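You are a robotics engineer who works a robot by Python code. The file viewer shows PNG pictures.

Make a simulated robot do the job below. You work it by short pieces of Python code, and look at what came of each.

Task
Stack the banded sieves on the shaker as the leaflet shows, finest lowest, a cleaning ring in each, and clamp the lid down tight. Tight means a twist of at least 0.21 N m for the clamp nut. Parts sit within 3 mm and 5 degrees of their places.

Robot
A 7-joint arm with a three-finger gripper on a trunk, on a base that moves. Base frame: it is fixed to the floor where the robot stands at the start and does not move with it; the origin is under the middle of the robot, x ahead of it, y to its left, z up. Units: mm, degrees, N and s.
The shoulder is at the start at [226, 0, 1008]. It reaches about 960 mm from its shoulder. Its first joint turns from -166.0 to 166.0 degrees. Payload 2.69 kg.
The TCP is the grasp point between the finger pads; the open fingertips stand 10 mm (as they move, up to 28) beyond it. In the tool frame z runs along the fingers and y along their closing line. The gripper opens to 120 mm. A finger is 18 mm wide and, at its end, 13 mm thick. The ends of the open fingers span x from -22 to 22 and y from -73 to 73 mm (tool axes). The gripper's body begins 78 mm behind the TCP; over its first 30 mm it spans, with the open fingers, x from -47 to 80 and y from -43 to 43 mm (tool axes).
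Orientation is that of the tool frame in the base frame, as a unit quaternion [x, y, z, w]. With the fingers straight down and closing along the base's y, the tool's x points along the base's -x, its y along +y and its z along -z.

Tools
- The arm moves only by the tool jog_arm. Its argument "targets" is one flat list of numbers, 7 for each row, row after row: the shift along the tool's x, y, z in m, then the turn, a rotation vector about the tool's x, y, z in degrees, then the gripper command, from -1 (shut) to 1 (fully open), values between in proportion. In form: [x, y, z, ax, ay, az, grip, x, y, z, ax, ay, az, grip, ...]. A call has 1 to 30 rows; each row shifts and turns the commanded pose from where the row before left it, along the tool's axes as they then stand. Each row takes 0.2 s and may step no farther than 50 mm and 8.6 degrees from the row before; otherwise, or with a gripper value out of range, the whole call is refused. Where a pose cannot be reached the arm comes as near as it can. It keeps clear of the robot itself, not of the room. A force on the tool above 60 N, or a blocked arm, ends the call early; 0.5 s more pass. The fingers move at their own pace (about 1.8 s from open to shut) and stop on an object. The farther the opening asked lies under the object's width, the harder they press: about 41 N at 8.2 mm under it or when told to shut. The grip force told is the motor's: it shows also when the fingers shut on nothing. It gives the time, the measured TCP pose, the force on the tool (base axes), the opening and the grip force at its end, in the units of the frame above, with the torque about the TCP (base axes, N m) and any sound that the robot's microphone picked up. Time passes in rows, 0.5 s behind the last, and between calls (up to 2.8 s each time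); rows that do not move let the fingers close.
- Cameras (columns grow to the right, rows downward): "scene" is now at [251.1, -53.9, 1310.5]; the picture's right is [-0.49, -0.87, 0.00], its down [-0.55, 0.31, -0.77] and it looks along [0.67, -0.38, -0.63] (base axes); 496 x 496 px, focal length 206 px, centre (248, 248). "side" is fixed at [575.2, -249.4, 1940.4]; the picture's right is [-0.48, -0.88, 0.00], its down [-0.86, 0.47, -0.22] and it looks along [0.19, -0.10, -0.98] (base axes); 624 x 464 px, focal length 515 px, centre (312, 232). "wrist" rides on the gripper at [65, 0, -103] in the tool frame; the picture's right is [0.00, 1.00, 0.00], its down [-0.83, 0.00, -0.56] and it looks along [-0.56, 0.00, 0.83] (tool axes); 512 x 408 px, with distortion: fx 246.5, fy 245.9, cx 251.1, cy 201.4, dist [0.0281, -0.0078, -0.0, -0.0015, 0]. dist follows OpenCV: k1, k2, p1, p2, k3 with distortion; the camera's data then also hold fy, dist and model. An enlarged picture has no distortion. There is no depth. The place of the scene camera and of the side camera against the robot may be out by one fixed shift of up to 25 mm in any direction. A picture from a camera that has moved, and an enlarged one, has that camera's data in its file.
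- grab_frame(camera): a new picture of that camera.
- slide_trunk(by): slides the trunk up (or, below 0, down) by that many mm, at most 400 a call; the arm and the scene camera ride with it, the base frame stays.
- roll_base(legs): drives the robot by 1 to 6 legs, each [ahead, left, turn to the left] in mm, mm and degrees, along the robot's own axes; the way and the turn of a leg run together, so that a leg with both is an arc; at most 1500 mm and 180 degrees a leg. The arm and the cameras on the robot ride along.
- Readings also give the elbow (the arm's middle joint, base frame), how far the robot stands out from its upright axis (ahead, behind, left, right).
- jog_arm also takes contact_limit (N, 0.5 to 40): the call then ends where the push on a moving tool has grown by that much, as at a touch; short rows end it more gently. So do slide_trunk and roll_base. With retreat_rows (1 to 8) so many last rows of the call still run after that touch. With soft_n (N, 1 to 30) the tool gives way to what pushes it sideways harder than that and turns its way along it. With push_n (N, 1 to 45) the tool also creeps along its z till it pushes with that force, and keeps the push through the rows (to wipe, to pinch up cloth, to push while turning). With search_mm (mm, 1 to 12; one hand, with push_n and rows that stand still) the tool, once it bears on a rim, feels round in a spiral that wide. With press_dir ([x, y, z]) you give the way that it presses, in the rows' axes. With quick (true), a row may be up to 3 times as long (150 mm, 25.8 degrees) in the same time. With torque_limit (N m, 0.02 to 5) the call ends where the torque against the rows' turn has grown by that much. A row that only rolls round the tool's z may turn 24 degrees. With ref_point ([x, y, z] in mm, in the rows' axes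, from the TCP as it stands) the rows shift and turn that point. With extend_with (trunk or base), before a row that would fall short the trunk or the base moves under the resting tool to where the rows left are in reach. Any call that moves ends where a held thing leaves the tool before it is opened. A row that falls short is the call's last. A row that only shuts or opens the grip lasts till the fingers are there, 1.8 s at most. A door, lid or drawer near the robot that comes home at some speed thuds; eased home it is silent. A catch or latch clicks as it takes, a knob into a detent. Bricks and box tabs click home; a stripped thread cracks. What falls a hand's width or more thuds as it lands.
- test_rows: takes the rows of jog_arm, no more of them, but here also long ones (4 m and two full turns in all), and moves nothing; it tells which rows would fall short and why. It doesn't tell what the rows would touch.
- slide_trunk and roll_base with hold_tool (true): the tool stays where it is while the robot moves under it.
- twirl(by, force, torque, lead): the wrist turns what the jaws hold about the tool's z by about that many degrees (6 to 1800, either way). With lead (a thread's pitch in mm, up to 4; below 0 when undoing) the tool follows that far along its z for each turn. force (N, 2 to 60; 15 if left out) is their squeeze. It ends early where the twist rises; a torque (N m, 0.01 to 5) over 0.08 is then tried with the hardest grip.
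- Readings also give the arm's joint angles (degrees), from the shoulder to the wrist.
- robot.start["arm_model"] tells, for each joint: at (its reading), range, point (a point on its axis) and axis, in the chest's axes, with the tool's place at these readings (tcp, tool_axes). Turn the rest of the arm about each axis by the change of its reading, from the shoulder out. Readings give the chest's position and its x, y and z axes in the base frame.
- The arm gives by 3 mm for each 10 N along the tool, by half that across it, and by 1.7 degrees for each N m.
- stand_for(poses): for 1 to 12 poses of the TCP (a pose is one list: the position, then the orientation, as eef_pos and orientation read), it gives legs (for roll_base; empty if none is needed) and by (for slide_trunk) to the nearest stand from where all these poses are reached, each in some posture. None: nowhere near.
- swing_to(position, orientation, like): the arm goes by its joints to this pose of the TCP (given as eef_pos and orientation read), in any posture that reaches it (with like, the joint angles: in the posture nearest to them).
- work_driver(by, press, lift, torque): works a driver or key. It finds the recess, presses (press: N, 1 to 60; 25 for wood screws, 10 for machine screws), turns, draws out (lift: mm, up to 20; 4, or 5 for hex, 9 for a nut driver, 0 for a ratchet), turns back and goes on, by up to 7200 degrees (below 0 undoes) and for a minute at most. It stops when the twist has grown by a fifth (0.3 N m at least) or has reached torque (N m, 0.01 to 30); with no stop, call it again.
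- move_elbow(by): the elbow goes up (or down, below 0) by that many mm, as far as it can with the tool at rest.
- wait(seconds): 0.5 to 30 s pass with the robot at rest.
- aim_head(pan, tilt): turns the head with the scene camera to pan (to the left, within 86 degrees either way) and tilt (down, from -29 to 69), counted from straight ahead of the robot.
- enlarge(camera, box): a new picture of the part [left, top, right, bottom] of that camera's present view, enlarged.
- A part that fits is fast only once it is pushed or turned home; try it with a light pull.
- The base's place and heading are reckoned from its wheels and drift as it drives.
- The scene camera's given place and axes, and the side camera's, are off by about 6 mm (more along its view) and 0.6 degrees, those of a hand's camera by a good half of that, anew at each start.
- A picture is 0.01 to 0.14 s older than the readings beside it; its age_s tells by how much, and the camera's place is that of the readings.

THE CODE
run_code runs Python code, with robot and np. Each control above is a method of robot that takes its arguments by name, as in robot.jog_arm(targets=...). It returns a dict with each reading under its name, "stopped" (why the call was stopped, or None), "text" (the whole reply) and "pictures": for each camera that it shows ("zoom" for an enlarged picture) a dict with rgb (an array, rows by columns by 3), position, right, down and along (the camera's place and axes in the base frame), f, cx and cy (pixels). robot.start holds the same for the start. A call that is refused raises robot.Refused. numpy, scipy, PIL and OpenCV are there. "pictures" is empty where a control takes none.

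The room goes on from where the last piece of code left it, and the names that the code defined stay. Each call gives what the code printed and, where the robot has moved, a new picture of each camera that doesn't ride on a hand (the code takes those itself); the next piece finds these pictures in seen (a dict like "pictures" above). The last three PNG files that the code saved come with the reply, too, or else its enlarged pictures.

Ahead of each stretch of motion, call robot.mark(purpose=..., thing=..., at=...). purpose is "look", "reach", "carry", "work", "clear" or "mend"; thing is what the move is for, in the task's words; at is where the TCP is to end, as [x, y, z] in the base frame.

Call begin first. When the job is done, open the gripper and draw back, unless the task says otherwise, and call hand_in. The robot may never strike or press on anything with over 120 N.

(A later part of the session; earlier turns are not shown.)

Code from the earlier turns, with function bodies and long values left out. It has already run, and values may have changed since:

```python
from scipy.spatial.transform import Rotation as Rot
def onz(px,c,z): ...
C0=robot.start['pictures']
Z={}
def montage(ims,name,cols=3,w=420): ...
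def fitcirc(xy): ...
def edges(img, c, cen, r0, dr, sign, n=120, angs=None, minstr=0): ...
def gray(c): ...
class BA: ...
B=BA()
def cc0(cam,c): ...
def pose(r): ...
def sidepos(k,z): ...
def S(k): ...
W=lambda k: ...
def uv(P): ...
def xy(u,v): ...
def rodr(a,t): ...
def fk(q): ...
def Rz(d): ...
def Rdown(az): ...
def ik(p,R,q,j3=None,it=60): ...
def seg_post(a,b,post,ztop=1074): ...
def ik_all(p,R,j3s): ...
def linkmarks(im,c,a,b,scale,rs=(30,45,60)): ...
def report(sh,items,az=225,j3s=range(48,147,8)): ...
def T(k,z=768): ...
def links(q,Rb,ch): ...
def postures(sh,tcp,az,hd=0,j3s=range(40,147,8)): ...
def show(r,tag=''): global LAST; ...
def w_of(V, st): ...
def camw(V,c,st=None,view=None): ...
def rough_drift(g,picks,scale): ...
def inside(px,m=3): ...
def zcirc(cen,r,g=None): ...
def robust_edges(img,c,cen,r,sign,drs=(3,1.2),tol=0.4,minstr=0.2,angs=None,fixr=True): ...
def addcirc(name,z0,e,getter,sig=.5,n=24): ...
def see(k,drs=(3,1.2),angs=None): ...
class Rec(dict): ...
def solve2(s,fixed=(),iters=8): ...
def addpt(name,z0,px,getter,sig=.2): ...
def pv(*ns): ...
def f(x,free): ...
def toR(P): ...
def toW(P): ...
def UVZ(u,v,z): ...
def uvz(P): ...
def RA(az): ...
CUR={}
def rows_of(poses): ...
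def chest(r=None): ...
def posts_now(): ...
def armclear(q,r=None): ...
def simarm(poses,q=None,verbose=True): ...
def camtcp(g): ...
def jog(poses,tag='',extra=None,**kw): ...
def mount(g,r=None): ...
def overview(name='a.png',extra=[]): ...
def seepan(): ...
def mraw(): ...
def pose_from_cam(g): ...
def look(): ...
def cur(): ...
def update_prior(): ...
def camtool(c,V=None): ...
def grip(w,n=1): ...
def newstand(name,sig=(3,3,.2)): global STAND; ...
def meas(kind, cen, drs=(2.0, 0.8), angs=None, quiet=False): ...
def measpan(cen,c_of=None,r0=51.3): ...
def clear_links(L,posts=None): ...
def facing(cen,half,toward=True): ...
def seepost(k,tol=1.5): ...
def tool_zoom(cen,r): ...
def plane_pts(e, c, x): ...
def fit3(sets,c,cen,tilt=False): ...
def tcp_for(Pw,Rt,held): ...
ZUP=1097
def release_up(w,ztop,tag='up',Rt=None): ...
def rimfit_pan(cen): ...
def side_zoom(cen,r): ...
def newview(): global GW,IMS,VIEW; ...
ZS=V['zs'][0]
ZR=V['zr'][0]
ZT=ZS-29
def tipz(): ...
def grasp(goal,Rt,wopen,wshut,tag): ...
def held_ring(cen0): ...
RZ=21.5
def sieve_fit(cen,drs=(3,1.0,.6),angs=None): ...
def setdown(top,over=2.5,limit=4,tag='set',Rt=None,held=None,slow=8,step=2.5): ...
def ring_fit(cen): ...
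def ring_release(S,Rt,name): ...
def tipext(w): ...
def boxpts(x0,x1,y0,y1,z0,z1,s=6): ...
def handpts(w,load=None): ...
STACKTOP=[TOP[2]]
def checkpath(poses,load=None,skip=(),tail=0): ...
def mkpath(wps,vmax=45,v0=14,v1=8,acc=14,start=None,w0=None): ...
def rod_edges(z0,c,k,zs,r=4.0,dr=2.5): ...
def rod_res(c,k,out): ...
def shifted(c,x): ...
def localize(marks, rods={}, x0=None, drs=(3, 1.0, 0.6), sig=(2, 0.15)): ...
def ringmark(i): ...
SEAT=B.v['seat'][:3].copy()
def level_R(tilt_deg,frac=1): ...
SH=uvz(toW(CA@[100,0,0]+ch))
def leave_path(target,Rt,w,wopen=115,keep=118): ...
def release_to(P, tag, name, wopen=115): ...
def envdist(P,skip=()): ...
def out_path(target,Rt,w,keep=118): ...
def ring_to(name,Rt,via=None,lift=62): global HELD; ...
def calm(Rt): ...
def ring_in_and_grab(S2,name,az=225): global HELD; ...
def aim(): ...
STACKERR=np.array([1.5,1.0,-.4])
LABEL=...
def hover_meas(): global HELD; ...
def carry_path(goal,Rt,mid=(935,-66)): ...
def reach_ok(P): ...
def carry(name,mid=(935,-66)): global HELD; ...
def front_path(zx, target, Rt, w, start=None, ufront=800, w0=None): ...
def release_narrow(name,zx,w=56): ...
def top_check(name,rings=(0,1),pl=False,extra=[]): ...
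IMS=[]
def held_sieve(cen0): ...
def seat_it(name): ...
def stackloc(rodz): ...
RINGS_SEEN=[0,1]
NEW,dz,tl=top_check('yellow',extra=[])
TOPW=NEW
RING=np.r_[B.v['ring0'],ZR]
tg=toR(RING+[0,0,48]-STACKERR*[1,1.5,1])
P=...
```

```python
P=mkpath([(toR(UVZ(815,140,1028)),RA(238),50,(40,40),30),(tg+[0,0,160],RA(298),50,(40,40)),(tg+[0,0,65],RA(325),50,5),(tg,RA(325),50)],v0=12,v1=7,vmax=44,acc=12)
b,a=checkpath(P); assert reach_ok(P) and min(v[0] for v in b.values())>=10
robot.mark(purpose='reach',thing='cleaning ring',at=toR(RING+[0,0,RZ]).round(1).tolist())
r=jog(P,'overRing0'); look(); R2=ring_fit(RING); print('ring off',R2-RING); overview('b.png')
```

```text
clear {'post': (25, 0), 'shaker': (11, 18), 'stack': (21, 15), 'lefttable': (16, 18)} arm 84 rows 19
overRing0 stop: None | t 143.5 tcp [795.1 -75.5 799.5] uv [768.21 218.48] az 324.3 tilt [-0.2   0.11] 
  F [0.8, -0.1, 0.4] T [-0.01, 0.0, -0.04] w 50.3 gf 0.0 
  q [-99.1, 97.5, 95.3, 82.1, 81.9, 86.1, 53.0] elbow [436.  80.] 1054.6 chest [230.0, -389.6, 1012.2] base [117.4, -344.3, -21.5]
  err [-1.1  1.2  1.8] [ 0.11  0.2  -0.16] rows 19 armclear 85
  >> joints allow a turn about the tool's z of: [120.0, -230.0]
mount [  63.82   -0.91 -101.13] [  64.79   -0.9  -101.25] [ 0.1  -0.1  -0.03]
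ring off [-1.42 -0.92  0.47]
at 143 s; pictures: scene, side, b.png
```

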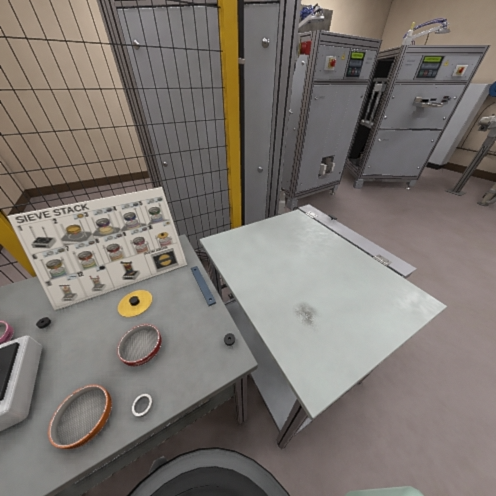

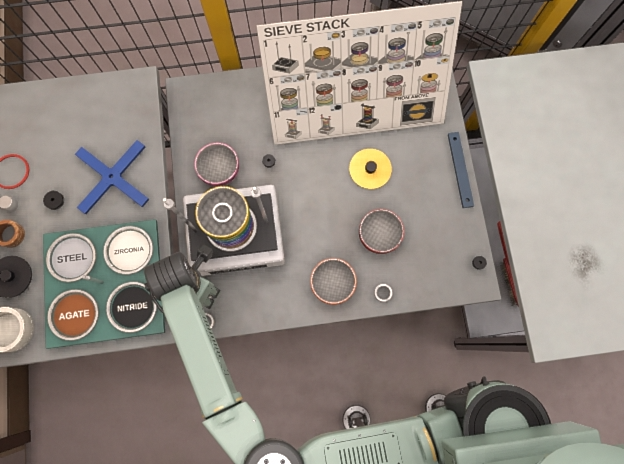

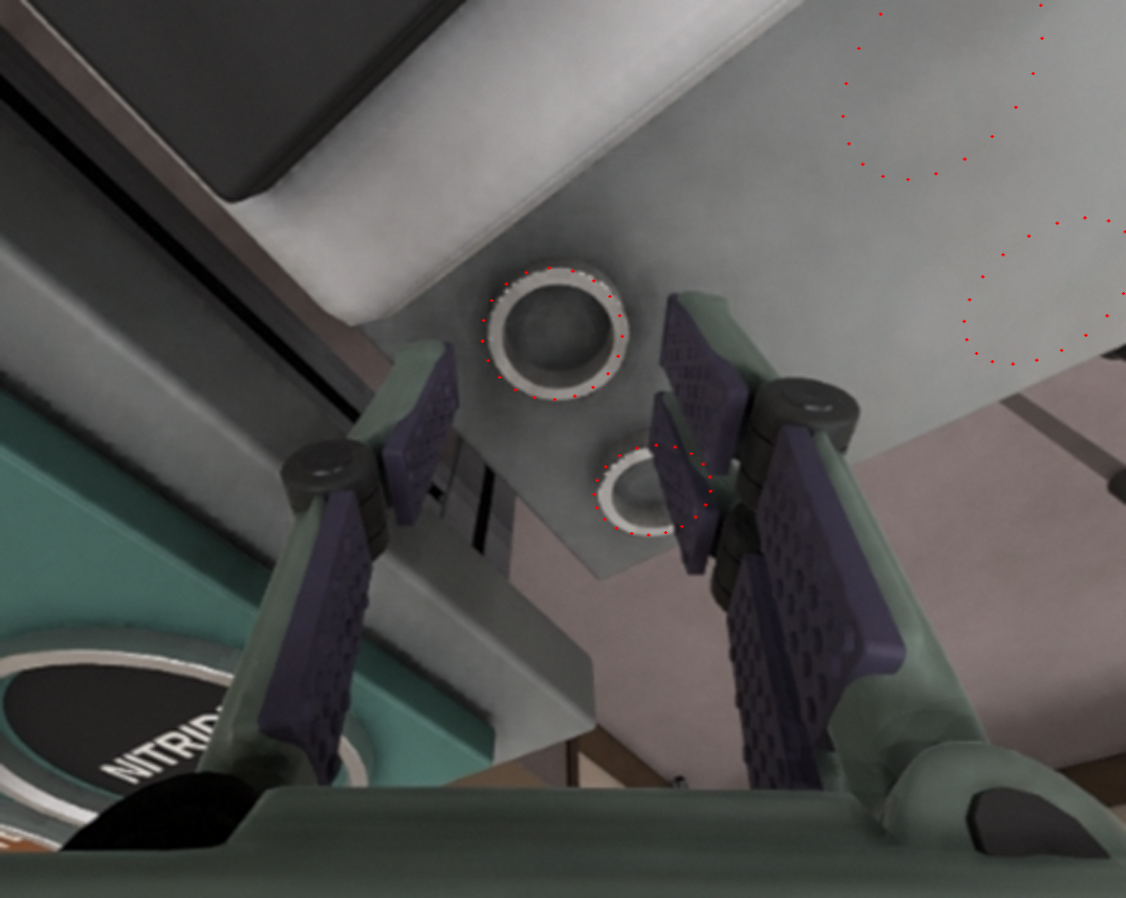

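```python
r=grasp(toR(R2+[0,0,RZ-.5]),calm(RA(325)),50,35,'grabRing0')
HELD=held_ring([0,0,RZ]); assert 36<r['width']<40
def ring_to(name,Rt,via=None,lift=62,Rlift=None,minclear=8):
    global HELD
    SVP=np.r_[B.v[name],ZS]; p,R=cur(); g=tcp_for(SVP+[0,0,20],Rt,HELD)
    wps=[(p+[0,0,lift],Rlift,None,35)]+(via or [])+[(g+[0,0,28],Rt,None,(60,18)),(g,Rt,None)]
    P=mkpath(wps,v0=10,v1=7,acc=12); b,a=checkpath(P,'ring',skip=(name,)); assert a>20 and b['post'][0]>15 and min(v[0] for v in b.values())>=minclear and reach_ok(P)
    robot.mark(purpose='carry',thing='cleaning ring',at=tcp_for(SVP+[0,0,-12],Rt,HELD).round(1).tolist())
    r=jog(P,'ringTo'+name,extra=grip(CUR['w'])); look(); HELD=held_ring(HELD); return sieve_fit(SVP)
S2=ring_to('orange',RA(225),via=[(toR(UVZ(755,130,836)),None,None,45)],Rlift=cur()[1]); montage(IMS+[GW['rgb']],'b.png',3,420)
```

```text
grabRing0 stop: None | t 145.3 tcp [795.1 -77.2 770.6] uv [768.83 216.89] az 324.3 tilt [-0.2   0.11] 
  F [-0.3, 0.1, 0.9] T [0.02, -0.01, -0.02] w 38.9 gf 14.2 
  q [-98.9, 95.5, 97.1, 82.4, 83.6, 84.0, 52.6] elbow [438.  78.] 1043.0 chest [230.0, -389.6, 1012.2] base [117.4, -344.3, -21.5]
  err [-1.2 -1.1 -0.2] [ 0.08  0.02 -0.07] rows 6 armclear 84
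  >> mean force: [-0.04, 0.1, -0.45]
  >> joints allow a turn about the tool's z of: [120.0, -230.0]
mount [  64.55   -1.86 -103.03] [  65.33   -1.64 -102.03] [ 0.04 -0.09  0.  ]
cam-tcp err [ 0.84 -0.67  0.38]
ring in hand [-0.34 -0.1  20.89] 0.116 tilt [0.1  0.63]
clear {'shaker': (9, 1), 'stack': (14, 3), 'lefttable': (18, 0)} arm 82 rows 18
ringToorange stop: None | t 149.3 tcp [ 673.3 -343.1  805.8] uv [751.94 -75.09] az 224.7 tilt [0.07 0.25] 
  F [-0.2, -0.2, 0.1] T [-0.03, 0.01, 0.0] w 38.9 gf 13.7 
  q [-101.1, 97.4, 88.1, 131.7, 83.4, 86.5, 104.5] elbow [426.  75.] 1058.2 chest [230.0, -389.6, 1012.2] base [117.4, -344.3, -21.5]
  err [-0.7  1.2 -1.5] [ 0.25 -0.07  0.24] rows 19 armclear 151
  >> joints allow a turn about the tool's z of: [60.0, -210.0]
mount [  64.06   -0.75 -102.28] [  62.24   -1.1  -101.59] [-0.11 -0.06 -0.18]
ring in hand [-0.25 -0.22 20.86] 0.12 tilt [0.98 0.09]
sieve off [ 1.43 -1.25 -0.01] n 92 err 0.046
at 149 s; pictures: scene, side, b.png
```

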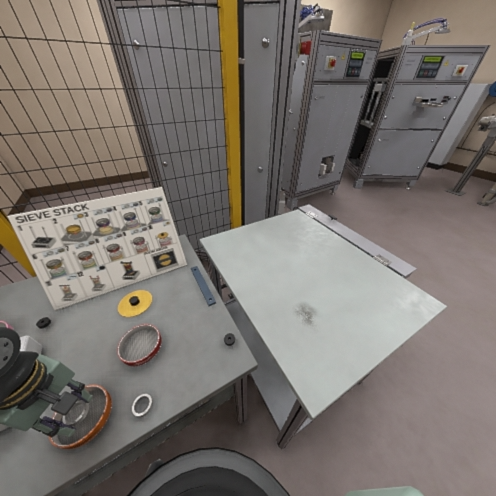

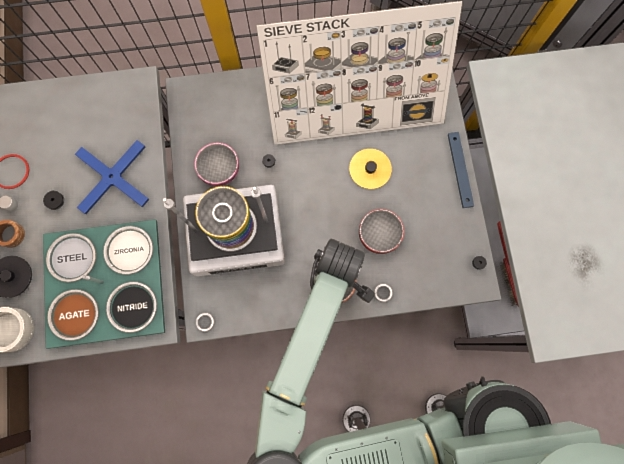

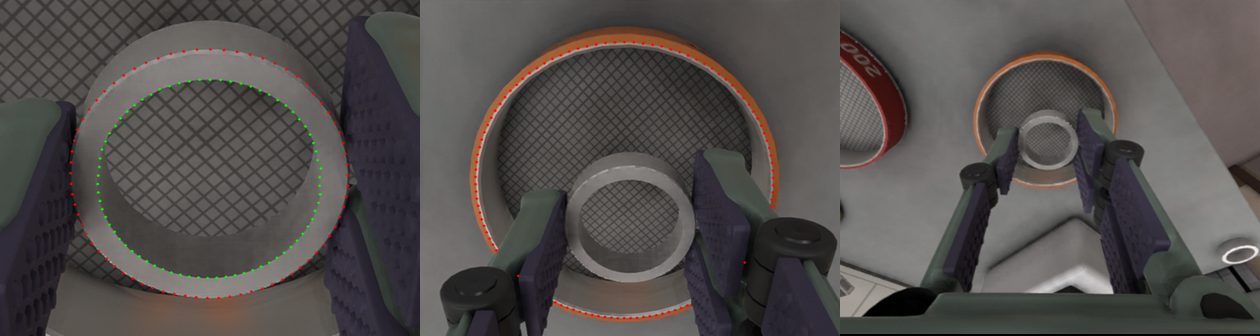

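```python
ring_in_and_grab(S2,'orange')
STACKTOP[0]=TOPW[2]
goal=tcp_for(aim()+[0,0,11]-STACKERR,RA(225),HELD)
for mid in ((935,-70),(950,-66)):
    P=carry_path(goal,RA(225),mid); _=checkpath(P,'sieve'); print(reach_ok(P))
```

```text
ringDown stop: stopped in row 9: the force on the tool changed by as much as was asked; the commanded pose now lies on the row's line, as far along as the tool got | t 151.6 tcp [ 674.8 -344.7  777.2] uv [753.92 -76.03] az 224.8 tilt [0.09 0.14] 
  F [-0.3, -0.2, 1.2] T [-0.04, -0.03, 0.01] w 38.9 gf 13.4 
  q [-100.4, 95.7, 92.4, 131.7, 87.6, 84.5, 103.8] elbow [429.  80.] 1043.8 chest [230.0, -389.6, 1012.2] base [117.4, -344.3, -21.5]
  err [-0.6  0.7  4.4] [0.03 0.   0.3 ] rows 9 armclear 150
  >> joints allow a turn about the tool's z of: [60.0, -270.0]
  >> stopped in row 9: the force on the tool changed by as much as was asked; the commanded pose now lies on the row's line, as far along as the tool got
mount [  64.26    0.33 -101.25] [  62.78   -0.5  -100.77] [-0.09 -0.04 -0.22]
held - target [-0.87  0.39  0.78]
ring in hand [-0.17 -0.15 20.82] 0.117 tilt [ 0.36 -0.15]
sieve off [-0.71  0.48 -0.14] n 87 err 0.048
ring - sieve [ -0.26  -0.07 -11.03]
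release stop: None | t 153.8 tcp [ 675.  -344.7  801.5] uv [754.1  -75.96] az 224.4 tilt [0. 0.] 
  F [-0.9, -0.1, -0.9] T [0.0, 0.0, -0.01] w 119.9 gf 0.0 
  q [-100.7, 97.3, 88.8, 131.3, 83.8, 86.1, 104.8] elbow [426.  80.] 1058.2 chest [230.0, -389.6, 1012.2] base [117.4, -344.3, -21.5]
mount [  64.3    -0.66 -101.7 ] [  63.33   -1.4  -100.7 ] [ 0.01 -0.03  0.04]
sieve off [-0.42 -1.01 -0.17] n 120 err 0.049
ring - sieve [ -0.48  -0.12 -10.73]
graborange stop: None | t 155.9 tcp [ 674.5 -345.9  764. ] uv [754.07 -77.26] az 224.4 tilt [0. 0.] 
  F [-0.2, 0.0, -0.9] T [0.04, 0.02, 0.01] w 101.2 gf 15.7 
  q [-100.1, 94.9, 94.4, 131.4, 89.2, 83.5, 104.1] elbow [430.  80.] 1040.5 chest [230.0, -389.6, 1012.2] base [117.4, -344.3, -21.5]
  err [-0.1  0.1  0.4] [-0.03  0.04 -0.09] rows 7 armclear 148
  >> mean force: [-0.03, -0.08, -0.01]
  >> joints allow a turn about the tool's z of: [60.0, -270.0]
mount [  63.15    0.26 -102.1 ] [  62.96   -0.89 -101.69] [ 0.01 -0.05  0.01]
cam-tcp err [0.44 0.57 0.12]
sieve in hand [-0.13 -0.07 -3.35] 0.037 120 tilt [0.12 0.02]
ring in hand [0.35 0.12 7.48] 0.109 tilt [ 0.08 -0.14]
ring - sieve in hand [ 0.48  0.18 10.83]
clear {'post': (14, 11), 'stack': (6, 22)} arm 119 rows 23
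True
clear {'post': (14, 15), 'stack': (6, 22)} arm 119 rows 23
True
at 156 s; pictures: scene, side, a.png
```

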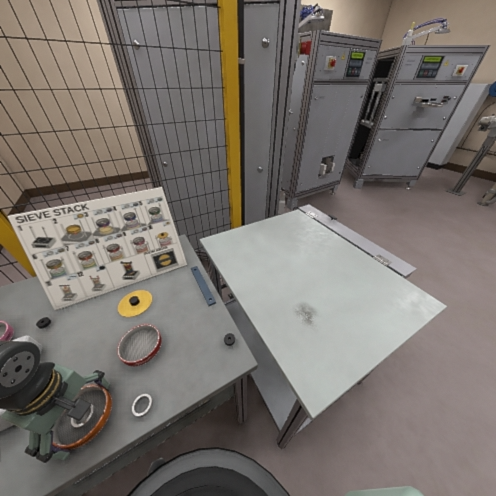

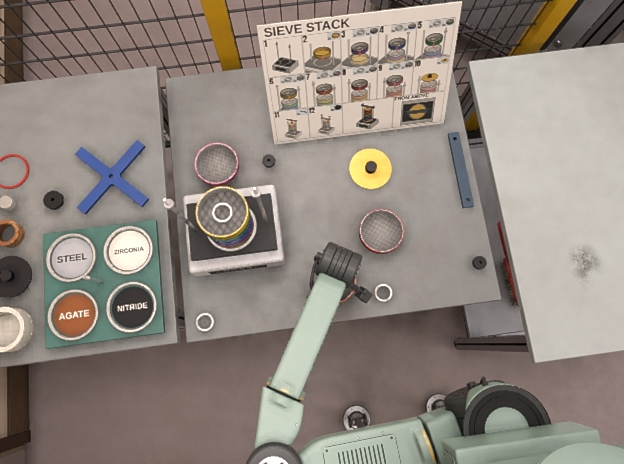

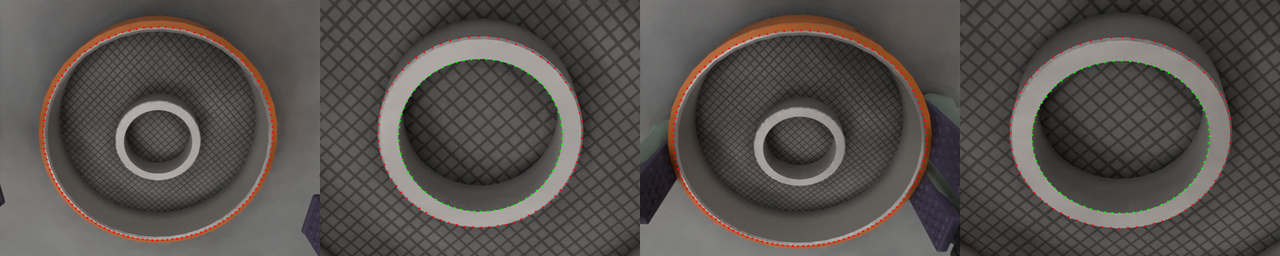

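```python
RINGS_SEEN=[1]
d=carry('orange',(942,-72)); montage(IMS+[GW['rgb']],'a.png',4,320)
```

```text
clear {'post': (14, 15), 'stack': (6, 22)} arm 119 rows 23
carryorange stop: None | t 160.9 tcp [ 883.8 -205.1  980. ] uv [897.93 129.95] az 224.4 tilt [-0.11 -0.02] 
  F [-0.6, 0.3, -0.8] T [0.03, -0.01, -0.01] w 101.2 gf 14.9 
  q [-79.0, 107.0, 81.5, 68.1, 77.1, 103.9, 143.3] elbow [559.  46.] 1117.7 chest [230.9, -390.8, 1011.3] base [117.4, -344.3, -21.5]
  err [-0.4 -1.   0.2] [-0.02  0.11 -0.12] rows 24 armclear 118
  >> joints allow a turn about the tool's z of: [30.0, -170.0]
mount [  64.55    0.28 -100.67] [  64.16    0.73 -100.59] [-0.09  0.   -0.02]
sieve in hand [-0.16 -0.03 -3.27] 0.043 120 tilt [0.09 0.  ]
ring in hand [0.21 0.09 7.5 ] 0.093 tilt [0.02 0.13]
ring - sieve in hand [ 0.37  0.12 10.77]
view error [ 2.34  1.07  0.29  0.08  0.02 -0.01] {'seat': (80, -0.0), 'ring1': (49, 0.05), 'pR': (24, -0.0, 7.8), 'pL': (17, -0.01, 7.8)}
held - target [-0.11 -0.97 10.2 ]
at 161 s; pictures: scene, side, a.png
```

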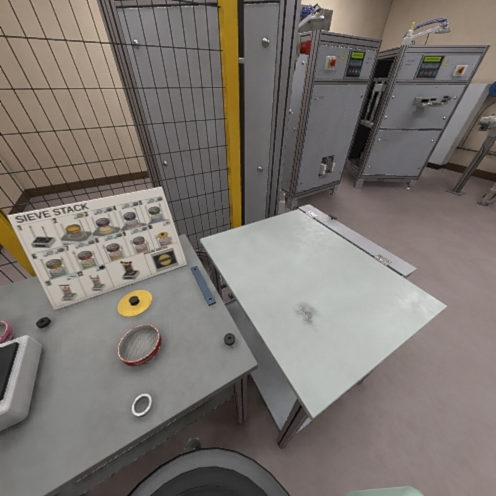

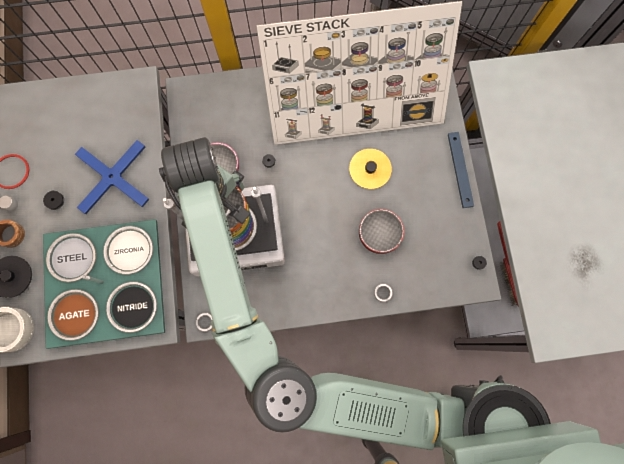

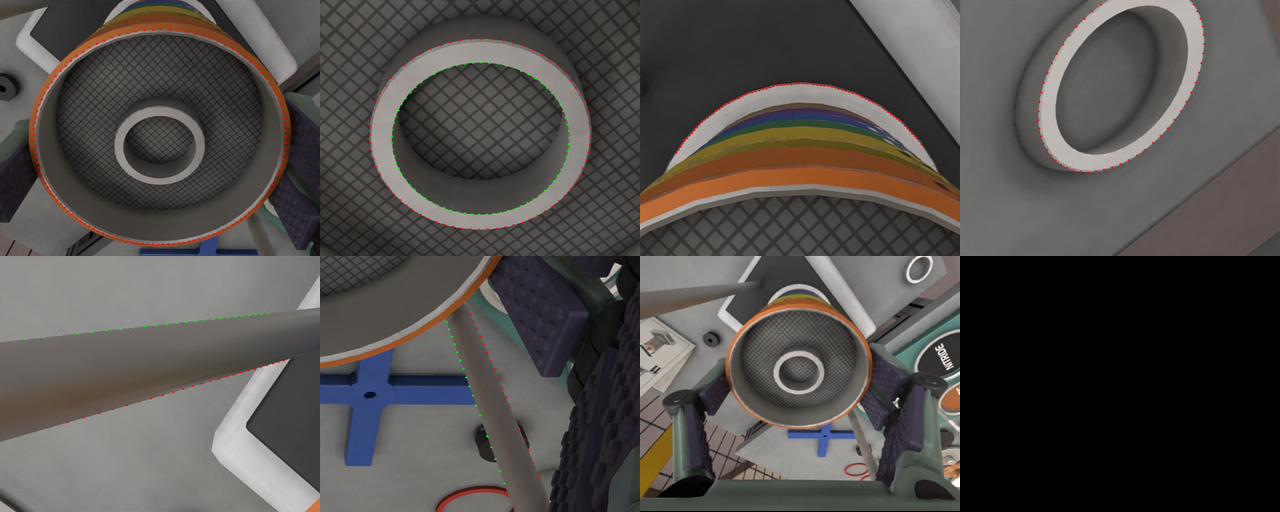

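```python
d=seat_it('orange'); release_narrow('orange',1036)
NEW,dz,tl=top_check('orange',rings=(1,),extra=[]); montage(IMS+[GW['rgb']],'a.png',4,320)
assert abs(dz)<1.5 and tl<.8
TOPW=NEW; STACKTOP[0]=TOPW[2]
RING=np.r_[B.v['ring1'],ZR]; p,R=cur(); tg=toR(RING+[0,0,48]-STACKERR*[1,1.5,1])
P=mkpath([(toR(UVZ(815,138,1032)),RA(232),52,(40,60),32),(tg+[0,0,90],RA(268),52,(80,40)),(tg,RA(268),52)],v0=12,v1=7,vmax=44,acc=12)
b,a=checkpath(P); print(reach_ok(P))
```

```text
seatorange stop: stopped in row 5: the force on the tool changed by as much as was asked; the commanded pose now lies on the row's line, as far along as the tool got | t 162.8 tcp [ 885.3 -202.   968.4] uv [898.2  133.38] az 224.4 tilt [0. 0.] 
  F [1.0, -0.6, -0.1] T [-0.03, 0.03, 0.01] w 101.2 gf 15.7 
  q [-79.4, 106.2, 81.9, 68.9, 77.6, 103.0, 143.2] elbow [553.  55.] 1115.2 chest [230.8, -390.8, 1011.3] base [117.4, -344.3, -21.5]
  err [-0.4  1.2  2.9] [-0.02 -0.   -0.  ] rows 5 armclear 111
  >> joints allow a turn about the tool's z of: [30.0, -180.0]
  >> stopped in row 5: the force on the tool changed by as much as was asked; the commanded pose now lies on the row's line, as far along as the tool got
mount [  64.92   -0.07 -101.5 ] [ 63.11   1.19 -99.86] [ 0.06 -0.05  0.11]
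held - target [-1.36  0.83 -0.92]
sieve in hand [-0.14 -0.04 -3.26] 0.044 120 tilt [0.06 0.01]
ring in hand [0.22 0.09 7.52] 0.1 tilt [-0.    0.11]
ring - sieve in hand [ 0.36  0.13 10.78]
view error [ 1.26  0.2   0.7   0.01  0.02 -0.14] {'seat': (80, 0.0), 'ring1': (45, 0.05), 'pR': (25, 0.0, 7.8), 'pL': (21, -0.02, 7.8)}
held - target [-0.09  0.88 -0.25]
up stop: None | t 165.1 tcp [ 883.8 -202.5 1035.7] uv [896.99 132.37] az 224.4 tilt [ 0.02 -0.11] 
  F [-0.5, 0.1, 0.2] T [0.01, 0.01, 0.01] w 60.5 gf 2.0 
  q [-76.3, 111.3, 79.7, 60.8, 75.5, 108.7, 146.4] elbow [571.  36.] 1144.8 chest [230.9, -390.8, 1011.3] base [117.4, -344.3, -21.5]
mount [  65.6    -0.76 -102.27] [  64.64    0.43 -101.01] [-0.03 -0.09  0.01]
view error [ 2.07  1.49  0.09  0.02 -0.06 -0.1 ] {'seat': (80, -0.0), 'ring1': (60, 0.05), 'pR': (20, -0.0, 7.88)}
orange top - seat [ -0.27   0.87 150.56] expected z 151.0 tilt [0.08 0.11] n 104 | ring - seat [ -0.65   0.8  140.03]
clear {'post': (25, 0), 'stack': (17, 3), 'lefttable': (30, 13)} arm 150 rows 14
True
at 165 s; pictures: scene, side, a.png
```

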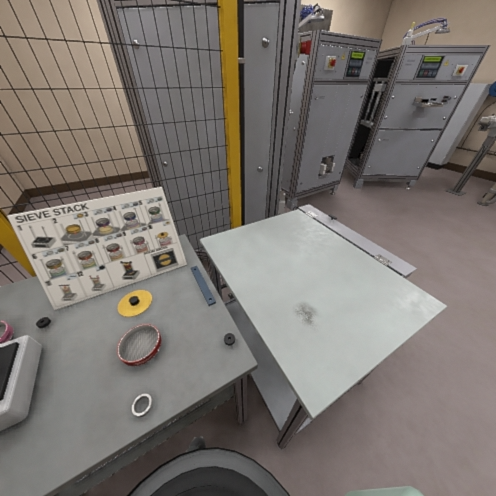

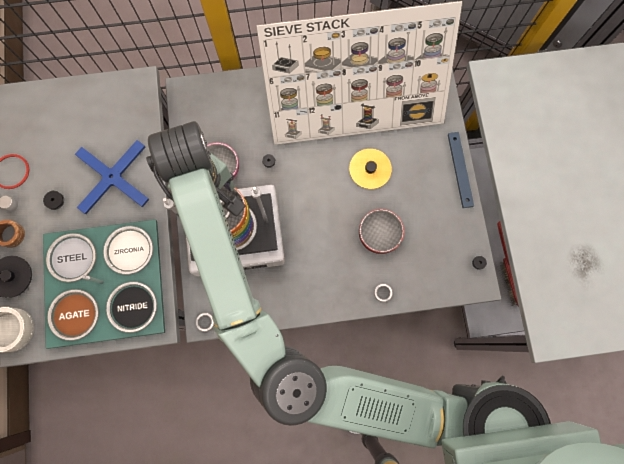

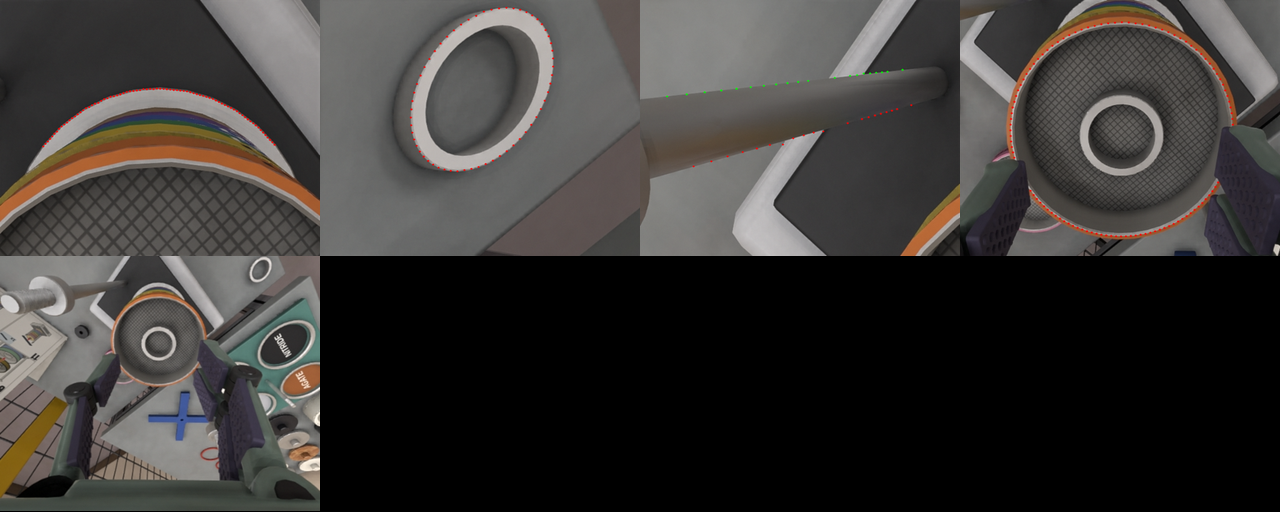

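```python
P=mkpath([(toR(UVZ(800,140,1034)),RA(232),52,(35,60),32),(tg+[0,0,90],RA(268),52,(80,40)),(tg,RA(268),52)],v0=12,v1=7,vmax=44,acc=12)
b,a=checkpath(P); assert reach_ok(P) and min(v[0] for v in b.values())>=15
robot.mark(purpose='reach',thing='cleaning ring',at=toR(RING+[0,0,RZ]).round(1).tolist())
r=jog(P,'overRing1'); look(); R2=ring_fit(RING); print('ring off',R2-RING); assert np.linalg.norm(R2-RING)<5
r=grasp(toR(R2+[0,0,RZ-.5]),calm(RA(268)),52,35,'grabRing1')
HELD=held_ring([0,0,RZ]); assert 36<r['width']<40
S2=ring_to('red',RA(225),via=[(toR(UVZ(765,20,836)),None,None,60)],Rlift=cur()[1]); montage(IMS+[GW['rgb']],'b.png',3,420)
```

```text
clear {'post': (25, 0), 'stack': (25, 3), 'lefttable': (30, 13)} arm 150 rows 14
overRing1 stop: None | t 168.2 tcp [734.3 -50.2 799. ] uv [702.38 219.96] az 267.6 tilt [0. 0.] 
  F [1.0, -0.3, -0.6] T [0.01, 0.01, -0.02] w 52.1 gf 0.0 
  q [-109.4, 93.9, 90.3, 90.3, 86.2, 89.6, 111.1] elbow [372.  70.] 1033.2 chest [230.8, -390.8, 1011.3] base [117.4, -344.3, -21.5]
  err [-1.8 -2.1  1.3] [0.   0.   0.14] rows 14 armclear 151
  >> joints allow a turn about the tool's z of: [60.0, -280.0]
mount [  63.28   -1.1  -102.8 ] [  63.11   -1.12 -101.3 ] [-0.09 -0.12  0.01]
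ring off [-0.21 -2.12  1.11]
grabRing1 stop: None | t 170.3 tcp [736.  -47.7 770.6] uv [703.05 222.91] az 267.6 tilt [0. 0.] 
  F [-0.1, 0.1, -0.4] T [-0.01, -0.01, 0.0] w 38.2 gf 11.4 
  q [-109.1, 91.8, 92.5, 89.8, 88.2, 87.5, 111.3] elbow [375.  72.] 1019.9 chest [230.8, -390.8, 1011.3] base [117.4, -344.3, -21.5]
  err [-1.4  1.  -0.8] [0.03 0.04 0.03] rows 6 armclear 151
  >> mean force: [0.31, 0.11, -0.09]
  >> joints allow a turn about the tool's z of: [60.0, -280.0]
mount [  63.8    -0.67 -102.7 ] [  62.95   -0.77 -102.15] [ 0.02 -0.16  0.02]
cam-tcp err [-0.81  0.67 -0.58]
ring in hand [ 0.18  0.24 20.16] 0.082 tilt [0.38 0.02]
clear {'shaker': (19, 7), 'lefttable': (29, 0)} arm 101 rows 16
ringTored stop: None | t 174.2 tcp [ 719.6 -499.8  805.8] uv [ 852.   -204.26] az 224.4 tilt [-0.25  0.07] 
  F [0.0, 0.1, 0.7] T [0.0, 0.0, -0.01] w 38.2 gf 12.3 
  q [-73.0, 98.1, 89.4, 123.1, 82.8, 86.3, 85.5] elbow [596.  51.] 1060.1 chest [230.8, -390.8, 1011.3] base [117.4, -344.3, -21.5]
  err [-1.3  0.  -0.8] [ 0.07  0.25 -0.12] rows 17 armclear 147
  >> joints allow a turn about the tool's z of: [80.0, -260.0]
mount [  63.74   -0.01 -101.88] [  63.96    0.64 -101.02] [ 0.05 -0.01 -0.1 ]
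ring in hand [ 0.19  0.23 20.11] 0.086 tilt [0.99 0.04]
sieve off [ 0.01 -1.14  0.63] n 92 err 0.05
at 174 s; pictures: scene, side, b.png
```

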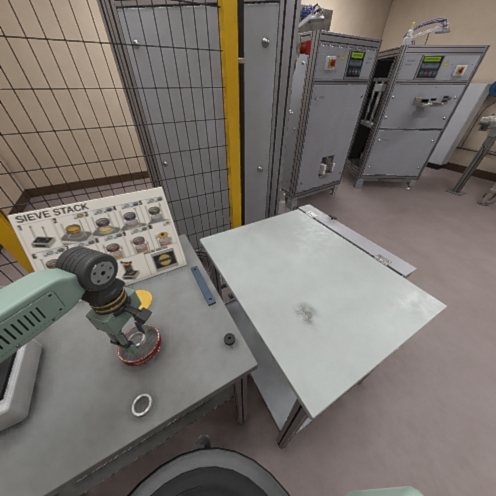

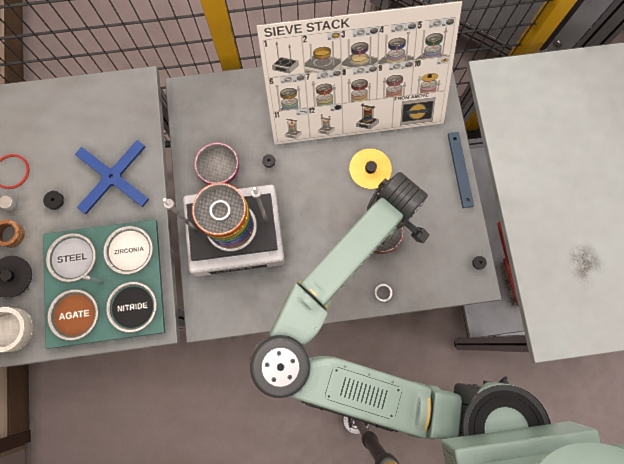

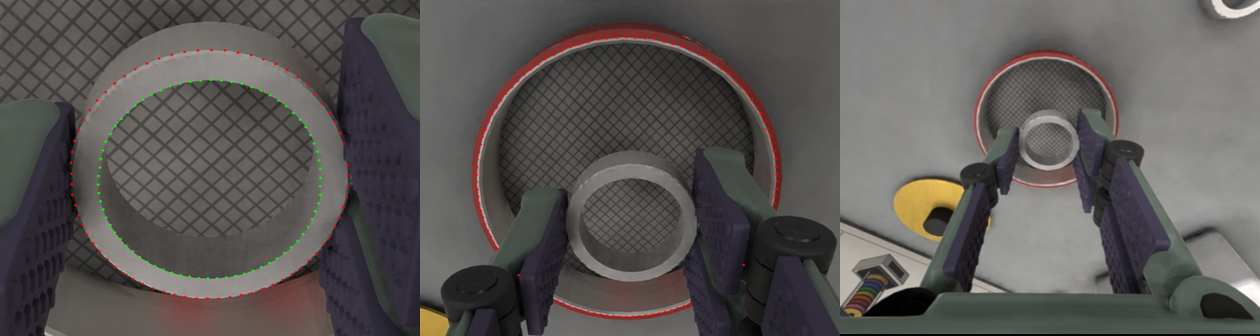

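```python
ZN=ZT+16.93
def side_circle(cen,r,fn,sg,drs=(3,1,.5),zr=None):
    cen=np.array(cen,float); z0,c=side_zoom(cen,zr or max(r*1.5,20))
    for dr in drs:
        e,st=edges(fn(z0),c,cen,r,dr,sg,n=60); cc_,rr,er=fitcirc(onz(e,c,cen[2])[:,:2]); cen[:2]=cc_
    return cen,rr,er
cs=cc0('side',C0['side'])
NUTA,rr,er=side_circle(onz((314,692-464),cc0('side',Z['side','nutA']),ZN)[0],4.35,gray,1,drs=(1,.6)); print(NUTA,uv(NUTA),rr,er)
ring_in_and_grab(S2,'red')
def stackloc(rodz):
    return localize([('seat',SEAT,56.0,gray,-1,facing(SEAT,48)),('nutA',NUTA,4.35,gray,1,None)],rods={'pR':np.arange(rodz[0]-30,min(rodz[1],1020),3),'pL':np.arange(rodz[0]+10,min(rodz[1]+10,1022),3)},sig=(1.2,.1),x0=[1.3,.8,0,0,0,0],drs=(2.5,1,.6))
d=carry('red',(942,-68)); montage(IMS+[GW['rgb']],'b.png',4,320)
```

```text
[1014.61 -358.93  754.38] [1075.68   34.15] 4.383660765006906 0.025724072472351533
ringDown stop: stopped in row 9: the force on the tool changed by as much as was asked; the commanded pose now lies on the row's line, as far along as the tool got | t 176.5 tcp [ 720.9 -501.7  776.7] uv [ 853.9  -205.56] az 224.4 tilt [-0.16  0.2 ] 
  F [-0.3, -0.4, 0.5] T [-0.02, 0.0, -0.01] w 38.2 gf 12.0 
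  q [-72.5, 96.2, 93.1, 123.2, 86.4, 84.2, 85.0] elbow [602.  51.] 1047.1 chest [230.8, -390.8, 1011.3] base [117.4, -344.3, -21.5]
  err [-0.  -0.7  4. ] [ 0.1   0.05 -0.  ] rows 9 armclear 145
  >> joints allow a turn about the tool's z of: [80.0, -260.0]
  >> stopped in row 9: the force on the tool changed by as much as was asked; the commanded pose now lies on the row's line, as far along as the tool got
mount [  64.41    1.08 -101.52] [  64.59    0.35 -100.6 ] [-0.17 -0.07 -0.16]
held - target [-0.68 -0.45  0.71]
ring in hand [ 0.13  0.28 20.21] 0.115 tilt [ 0.32 -0.08]
sieve off [ 0.34 -0.25 -0.38] n 83 err 0.05
ring - sieve [ -0.98  -0.14 -11.01]
release stop: None | t 178.7 tcp [ 723. -499.  802.] uv [ 854.88 -202.28] az 224.8 tilt [0.09 0.14] 
  F [-0.6, -0.3, -0.2] T [0.0, 0.01, 0.01] w 119.5 gf 0.2 
  q [-72.8, 97.9, 90.1, 123.0, 83.4, 85.8, 85.0] elbow [598.  50.] 1058.4 chest [230.8, -390.8, 1011.3] base [117.4, -344.3, -21.5]
mount [  64.3    -0.52 -102.75] [  62.28    0.57 -102.69] [ 0.04 -0.12  0.01]
sieve off [1.03 1.24 1.36] n 120 err 0.05
ring - sieve [ -0.92  -0.13 -11.09]
grabred stop: None | t 181.2 tcp [ 721.9 -500.3  763.9] uv [ 854.32 -203.89] az 224.4 tilt [0.07 0.25] 
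  F [0.7, 0.7, -0.2] T [0.0, -0.02, -0.03] w 101.0 gf 15.8 
  q [-72.2, 95.6, 94.7, 123.2, 87.9, 83.2, 84.7] elbow [602.  49.] 1043.6 chest [230.8, -390.8, 1011.3] base [117.4, -344.3, -21.5]
  err [-0.1 -0.5 -1.7] [ 0.14 -0.04 -0.35] rows 7 armclear 144
  >> mean force: [-0.25, 0.25, 0.14]
  >> joints allow a turn about the tool's z of: [80.0, -260.0]
mount [  64.06   -0.39 -102.68] [  62.82    0.56 -100.77] [-0.08 -0.25 -0.07]
cam-tcp err [-0.26 -1.28 -1.52]
sieve in hand [-0.82 -0.03 -2.61] 0.04 120 tilt [0.07 0.19]
ring in hand [0.08 0.23 8.45] 0.115 tilt [ 0.11 -0.09]
ring - sieve in hand [ 0.9   0.26 11.06]
clear {'post': (14, 15), 'stack': (7, 21)} arm 139 rows 22
carryred stop: None | t 186.0 tcp [ 882.3 -202.3 1004.9] uv [895.52 132.02] az 224.7 tilt [ 0.14 -0.09] 
  F [1.0, -0.7, -1.3] T [0.01, 0.02, 0.0] w 101.0 gf 16.0 
  q [-78.4, 108.7, 80.1, 65.6, 76.5, 106.1, 144.2] elbow [560.  44.] 1129.8 chest [230.9, -390.8, 1011.6] base [117.4, -344.3, -21.5]
  err [-1.3  1.6 -0.7] [-0.09 -0.14  0.24] rows 23 armclear 139
  >> joints allow a turn about the tool's z of: [20.0, -140.0]
mount [  63.33   -0.63 -101.9 ] [  62.49    0.03 -100.6 ] [ 0.13 -0.23 -0.14]
sieve in hand [-0.91 -0.05 -2.57] 0.04 120 tilt [0.04 0.12]
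ring in hand [-0.04  0.09  8.33] 0.12 tilt [0.19 0.28]
ring - sieve in hand [ 0.87  0.14 10.91]
view error [ 0.31  0.59  0.37  0.05 -0.1   0.03] {'seat': (80, -0.0), 'nutA': (60, 0.0), 'pR': (31, -0.01, 7.75), 'pL': (14, 0.01, 7.88)}
held - target [-1.76  0.89 10.58]
at 186 s; pictures: scene, side, a.png, b.png
```

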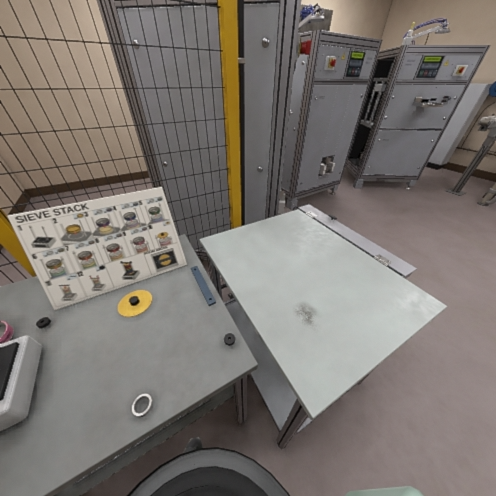

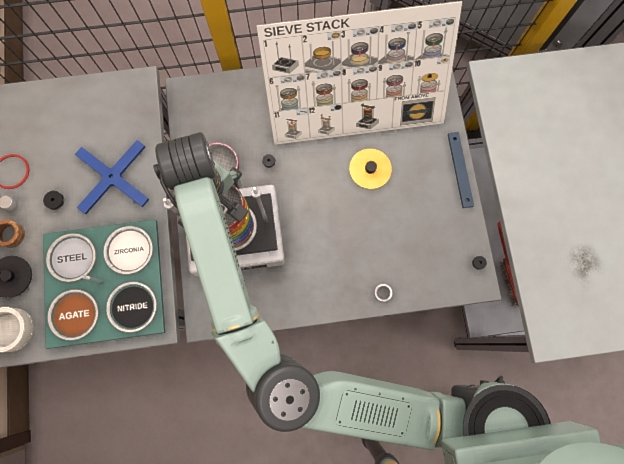

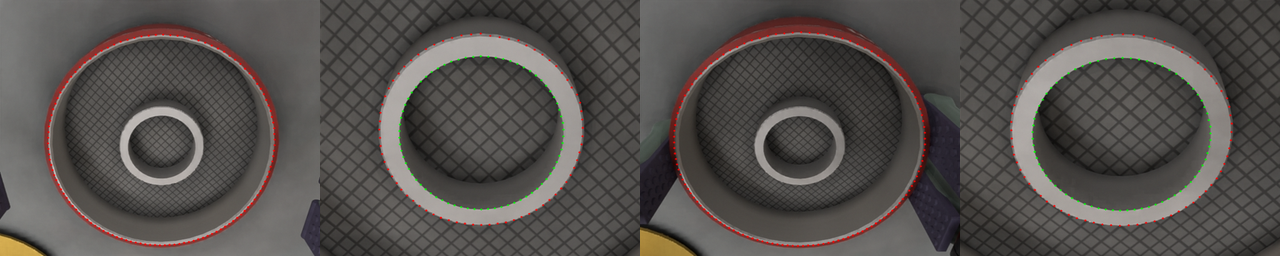

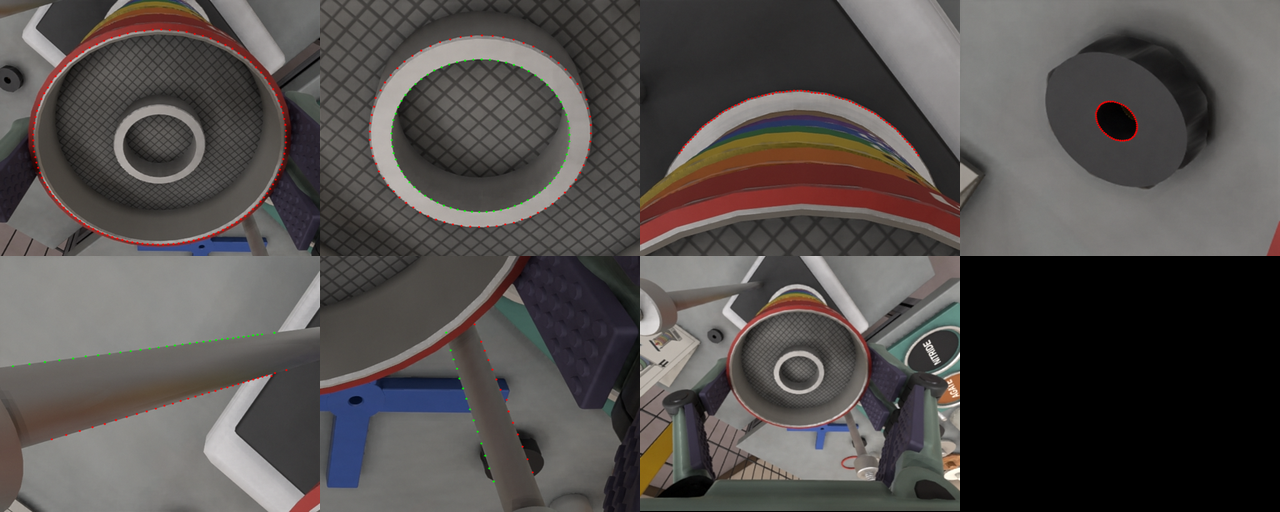

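```python
def seat_it(name,d,gain=(.9,.7)):
    T_=aim()+np.r_[d[:2]*(1-np.array(gain)),0]; r=setdown(T_,over=3,limit=5,Rt=level_R(CUR['tilt']-[.1,0],.4),tag='seat'+name,slow=6)
    d=hover_meas(); assert abs(d[2])<1.5 and np.hypot(*d[:2])<1.5, 'not seated'
    return d
d=seat_it('red',d); montage(IMS+[GW['rgb']],'b.png',4,320)
```

```text
seatred stop: stopped in row 5: the force on the tool changed by as much as was asked; the commanded pose now lies on the row's line, as far along as the tool got | t 187.8 tcp [ 884.8 -202.3  994. ] uv [897.85 132.92] az 224.7 tilt [-0.02  0.11] 
  F [1.1, 0.1, 0.9] T [0.08, 0.02, -0.04] w 101.0 gf 15.3 
  q [-78.4, 107.9, 80.6, 66.4, 77.0, 105.3, 143.8] elbow [560.  46.] 1128.2 chest [230.8, -390.8, 1011.6] base [117.4, -344.3, -21.5]
  err [-0.   0.4  2.8] [0.03 0.06 0.07] rows 5 armclear 130
  >> joints allow a turn about the tool's z of: [30.0, -160.0]
  >> stopped in row 5: the force on the tool changed by as much as was asked; the commanded pose now lies on the row's line, as far along as the tool got
mount [  65.22    0.25 -103.33] [  63.26    1.6  -101.79] [-0.05 -0.07 -0.08]
held - target [-1.24 -0.14  0.78]
sieve in hand [-0.91 -0.06 -2.61] 0.037 120 tilt [0.   0.13]
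ring in hand [-0.06  0.08  8.38] 0.114 tilt [0.08 0.29]
ring - sieve in hand [ 0.85  0.13 10.99]
view error [ 1.39  0.02 -0.25  0.06 -0.03 -0.03] {'seat': (80, 0.0), 'nutA': (60, 0.01), 'pR': (31, -0.0, 7.8), 'pL': (18, -0.0, 7.83)}
held - target [0.03 0.23 0.62]
at 188 s; pictures: scene, side, b.png
```

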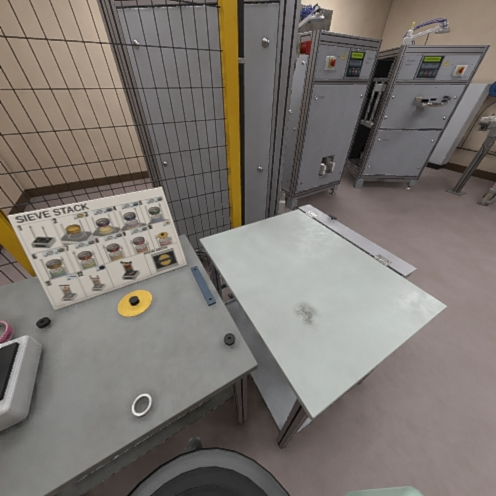

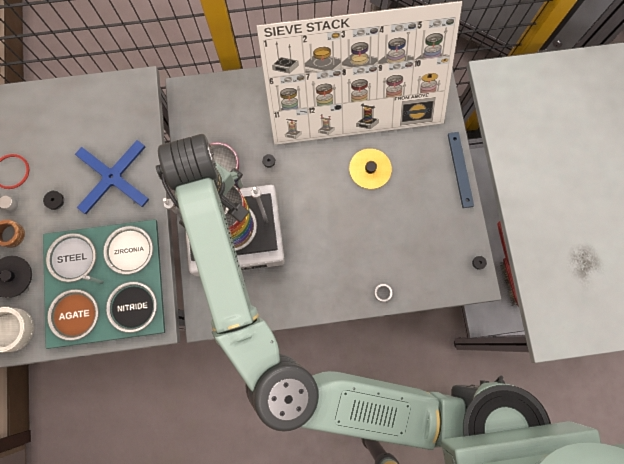

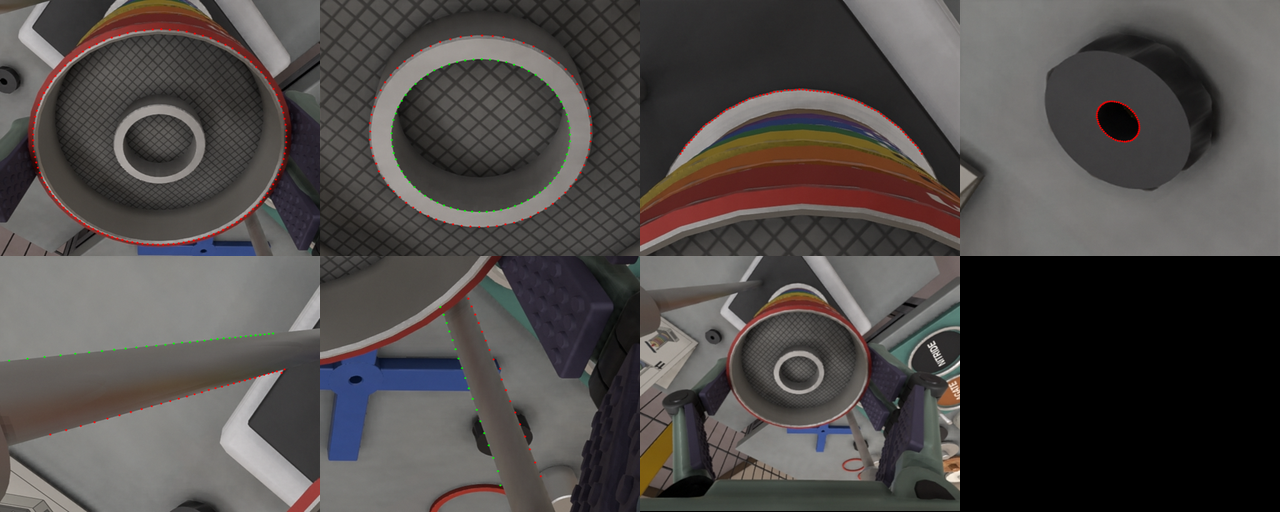

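```python
robot.mark(purpose='clear',thing=LABEL['red'],at=toR([*SEAT[:2],ZUP]).round(1).tolist())
r=release_up(115,ZUP,Rt=calm(RA(225))); look()
NEW,dz,tl=top_check('red',rings=(),pl=False,extra=[('nutA',NUTA,4.35,gray,1,None),('pRtop',np.r_[B.v['pR'],B.v['pz'][0]],3.02,gray,-1,None)]); montage(IMS+[GW['rgb']],'a.png',4,320)
TOPW=NEW; STACKTOP[0]=TOPW[2]
RING=np.r_[B.v['ring5'],ZR]; p,R=cur()
for tilt in (0,2,3):
    dirn=np.r_[xy(*(uv(RING)-SH[:2])),0]; dirn/=np.linalg.norm(dirn)
    Rt5=Rot.from_rotvec(np.cross([0,0,1],dirn)*np.radians(tilt)).as_matrix()@RA(225)
    tg=toR(RING+[0,0,48])
    P=mkpath([(toR(UVZ(925,-50,ZUP)),R,115,(40,60),36),(tg+[0,0,70],Rt5,58,(90,40)),(tg,Rt5,54)],v0=14,v1=7,vmax=46,acc=13)
    P2=P+[(tg-[0,0,14],Rt5,54),(tg-[0,0,27],Rt5,54)]
    print(tilt,reach_ok(P2),simarm(P2,verbose=False)[-1][0].round(1))
```

```text
up stop: None | t 190.1 tcp [ 883.6 -202.3 1096.4] uv [896.73 132.49] az 224.6 tilt [ 0.02 -0.11] 
  F [-0.5, 0.1, -0.2] T [0.01, 0.0, -0.02] w 114.8 gf 0.0 
  q [-71.3, 116.1, 79.1, 49.5, 75.7, 114.4, 151.1] elbow [594.  15.] 1172.0 chest [230.8, -390.8, 1011.6] base [117.4, -344.3, -21.5]
mount [  62.92   -0.32 -102.47] [  62.52    0.07 -101.12] [-0.02 -0.1   0.04]
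view error [ 0.11  0.76  0.58 -0.02 -0.06 -0.08] {'seat': (80, 0.0), 'nutA': (60, 0.01), 'pRtop': (60, -0.05), 'pR': (23, -0.0, 7.9)}
red top - seat [ -0.28   0.82 176.05] expected z 176.0 tilt [0.1  0.08] n 120 | ring - seat [ -1.05   0.66 165.34]
0 True [-93.8  99.1  94.  146.9  88.4  80.1  82.5]
2 True [-93.1  98.9  94.1 145.5  86.3  80.9  83.6]
3 True [-92.7  98.8  94.2 144.8  85.4  81.3  84.1]
at 190 s; pictures: scene, side, a.png
```

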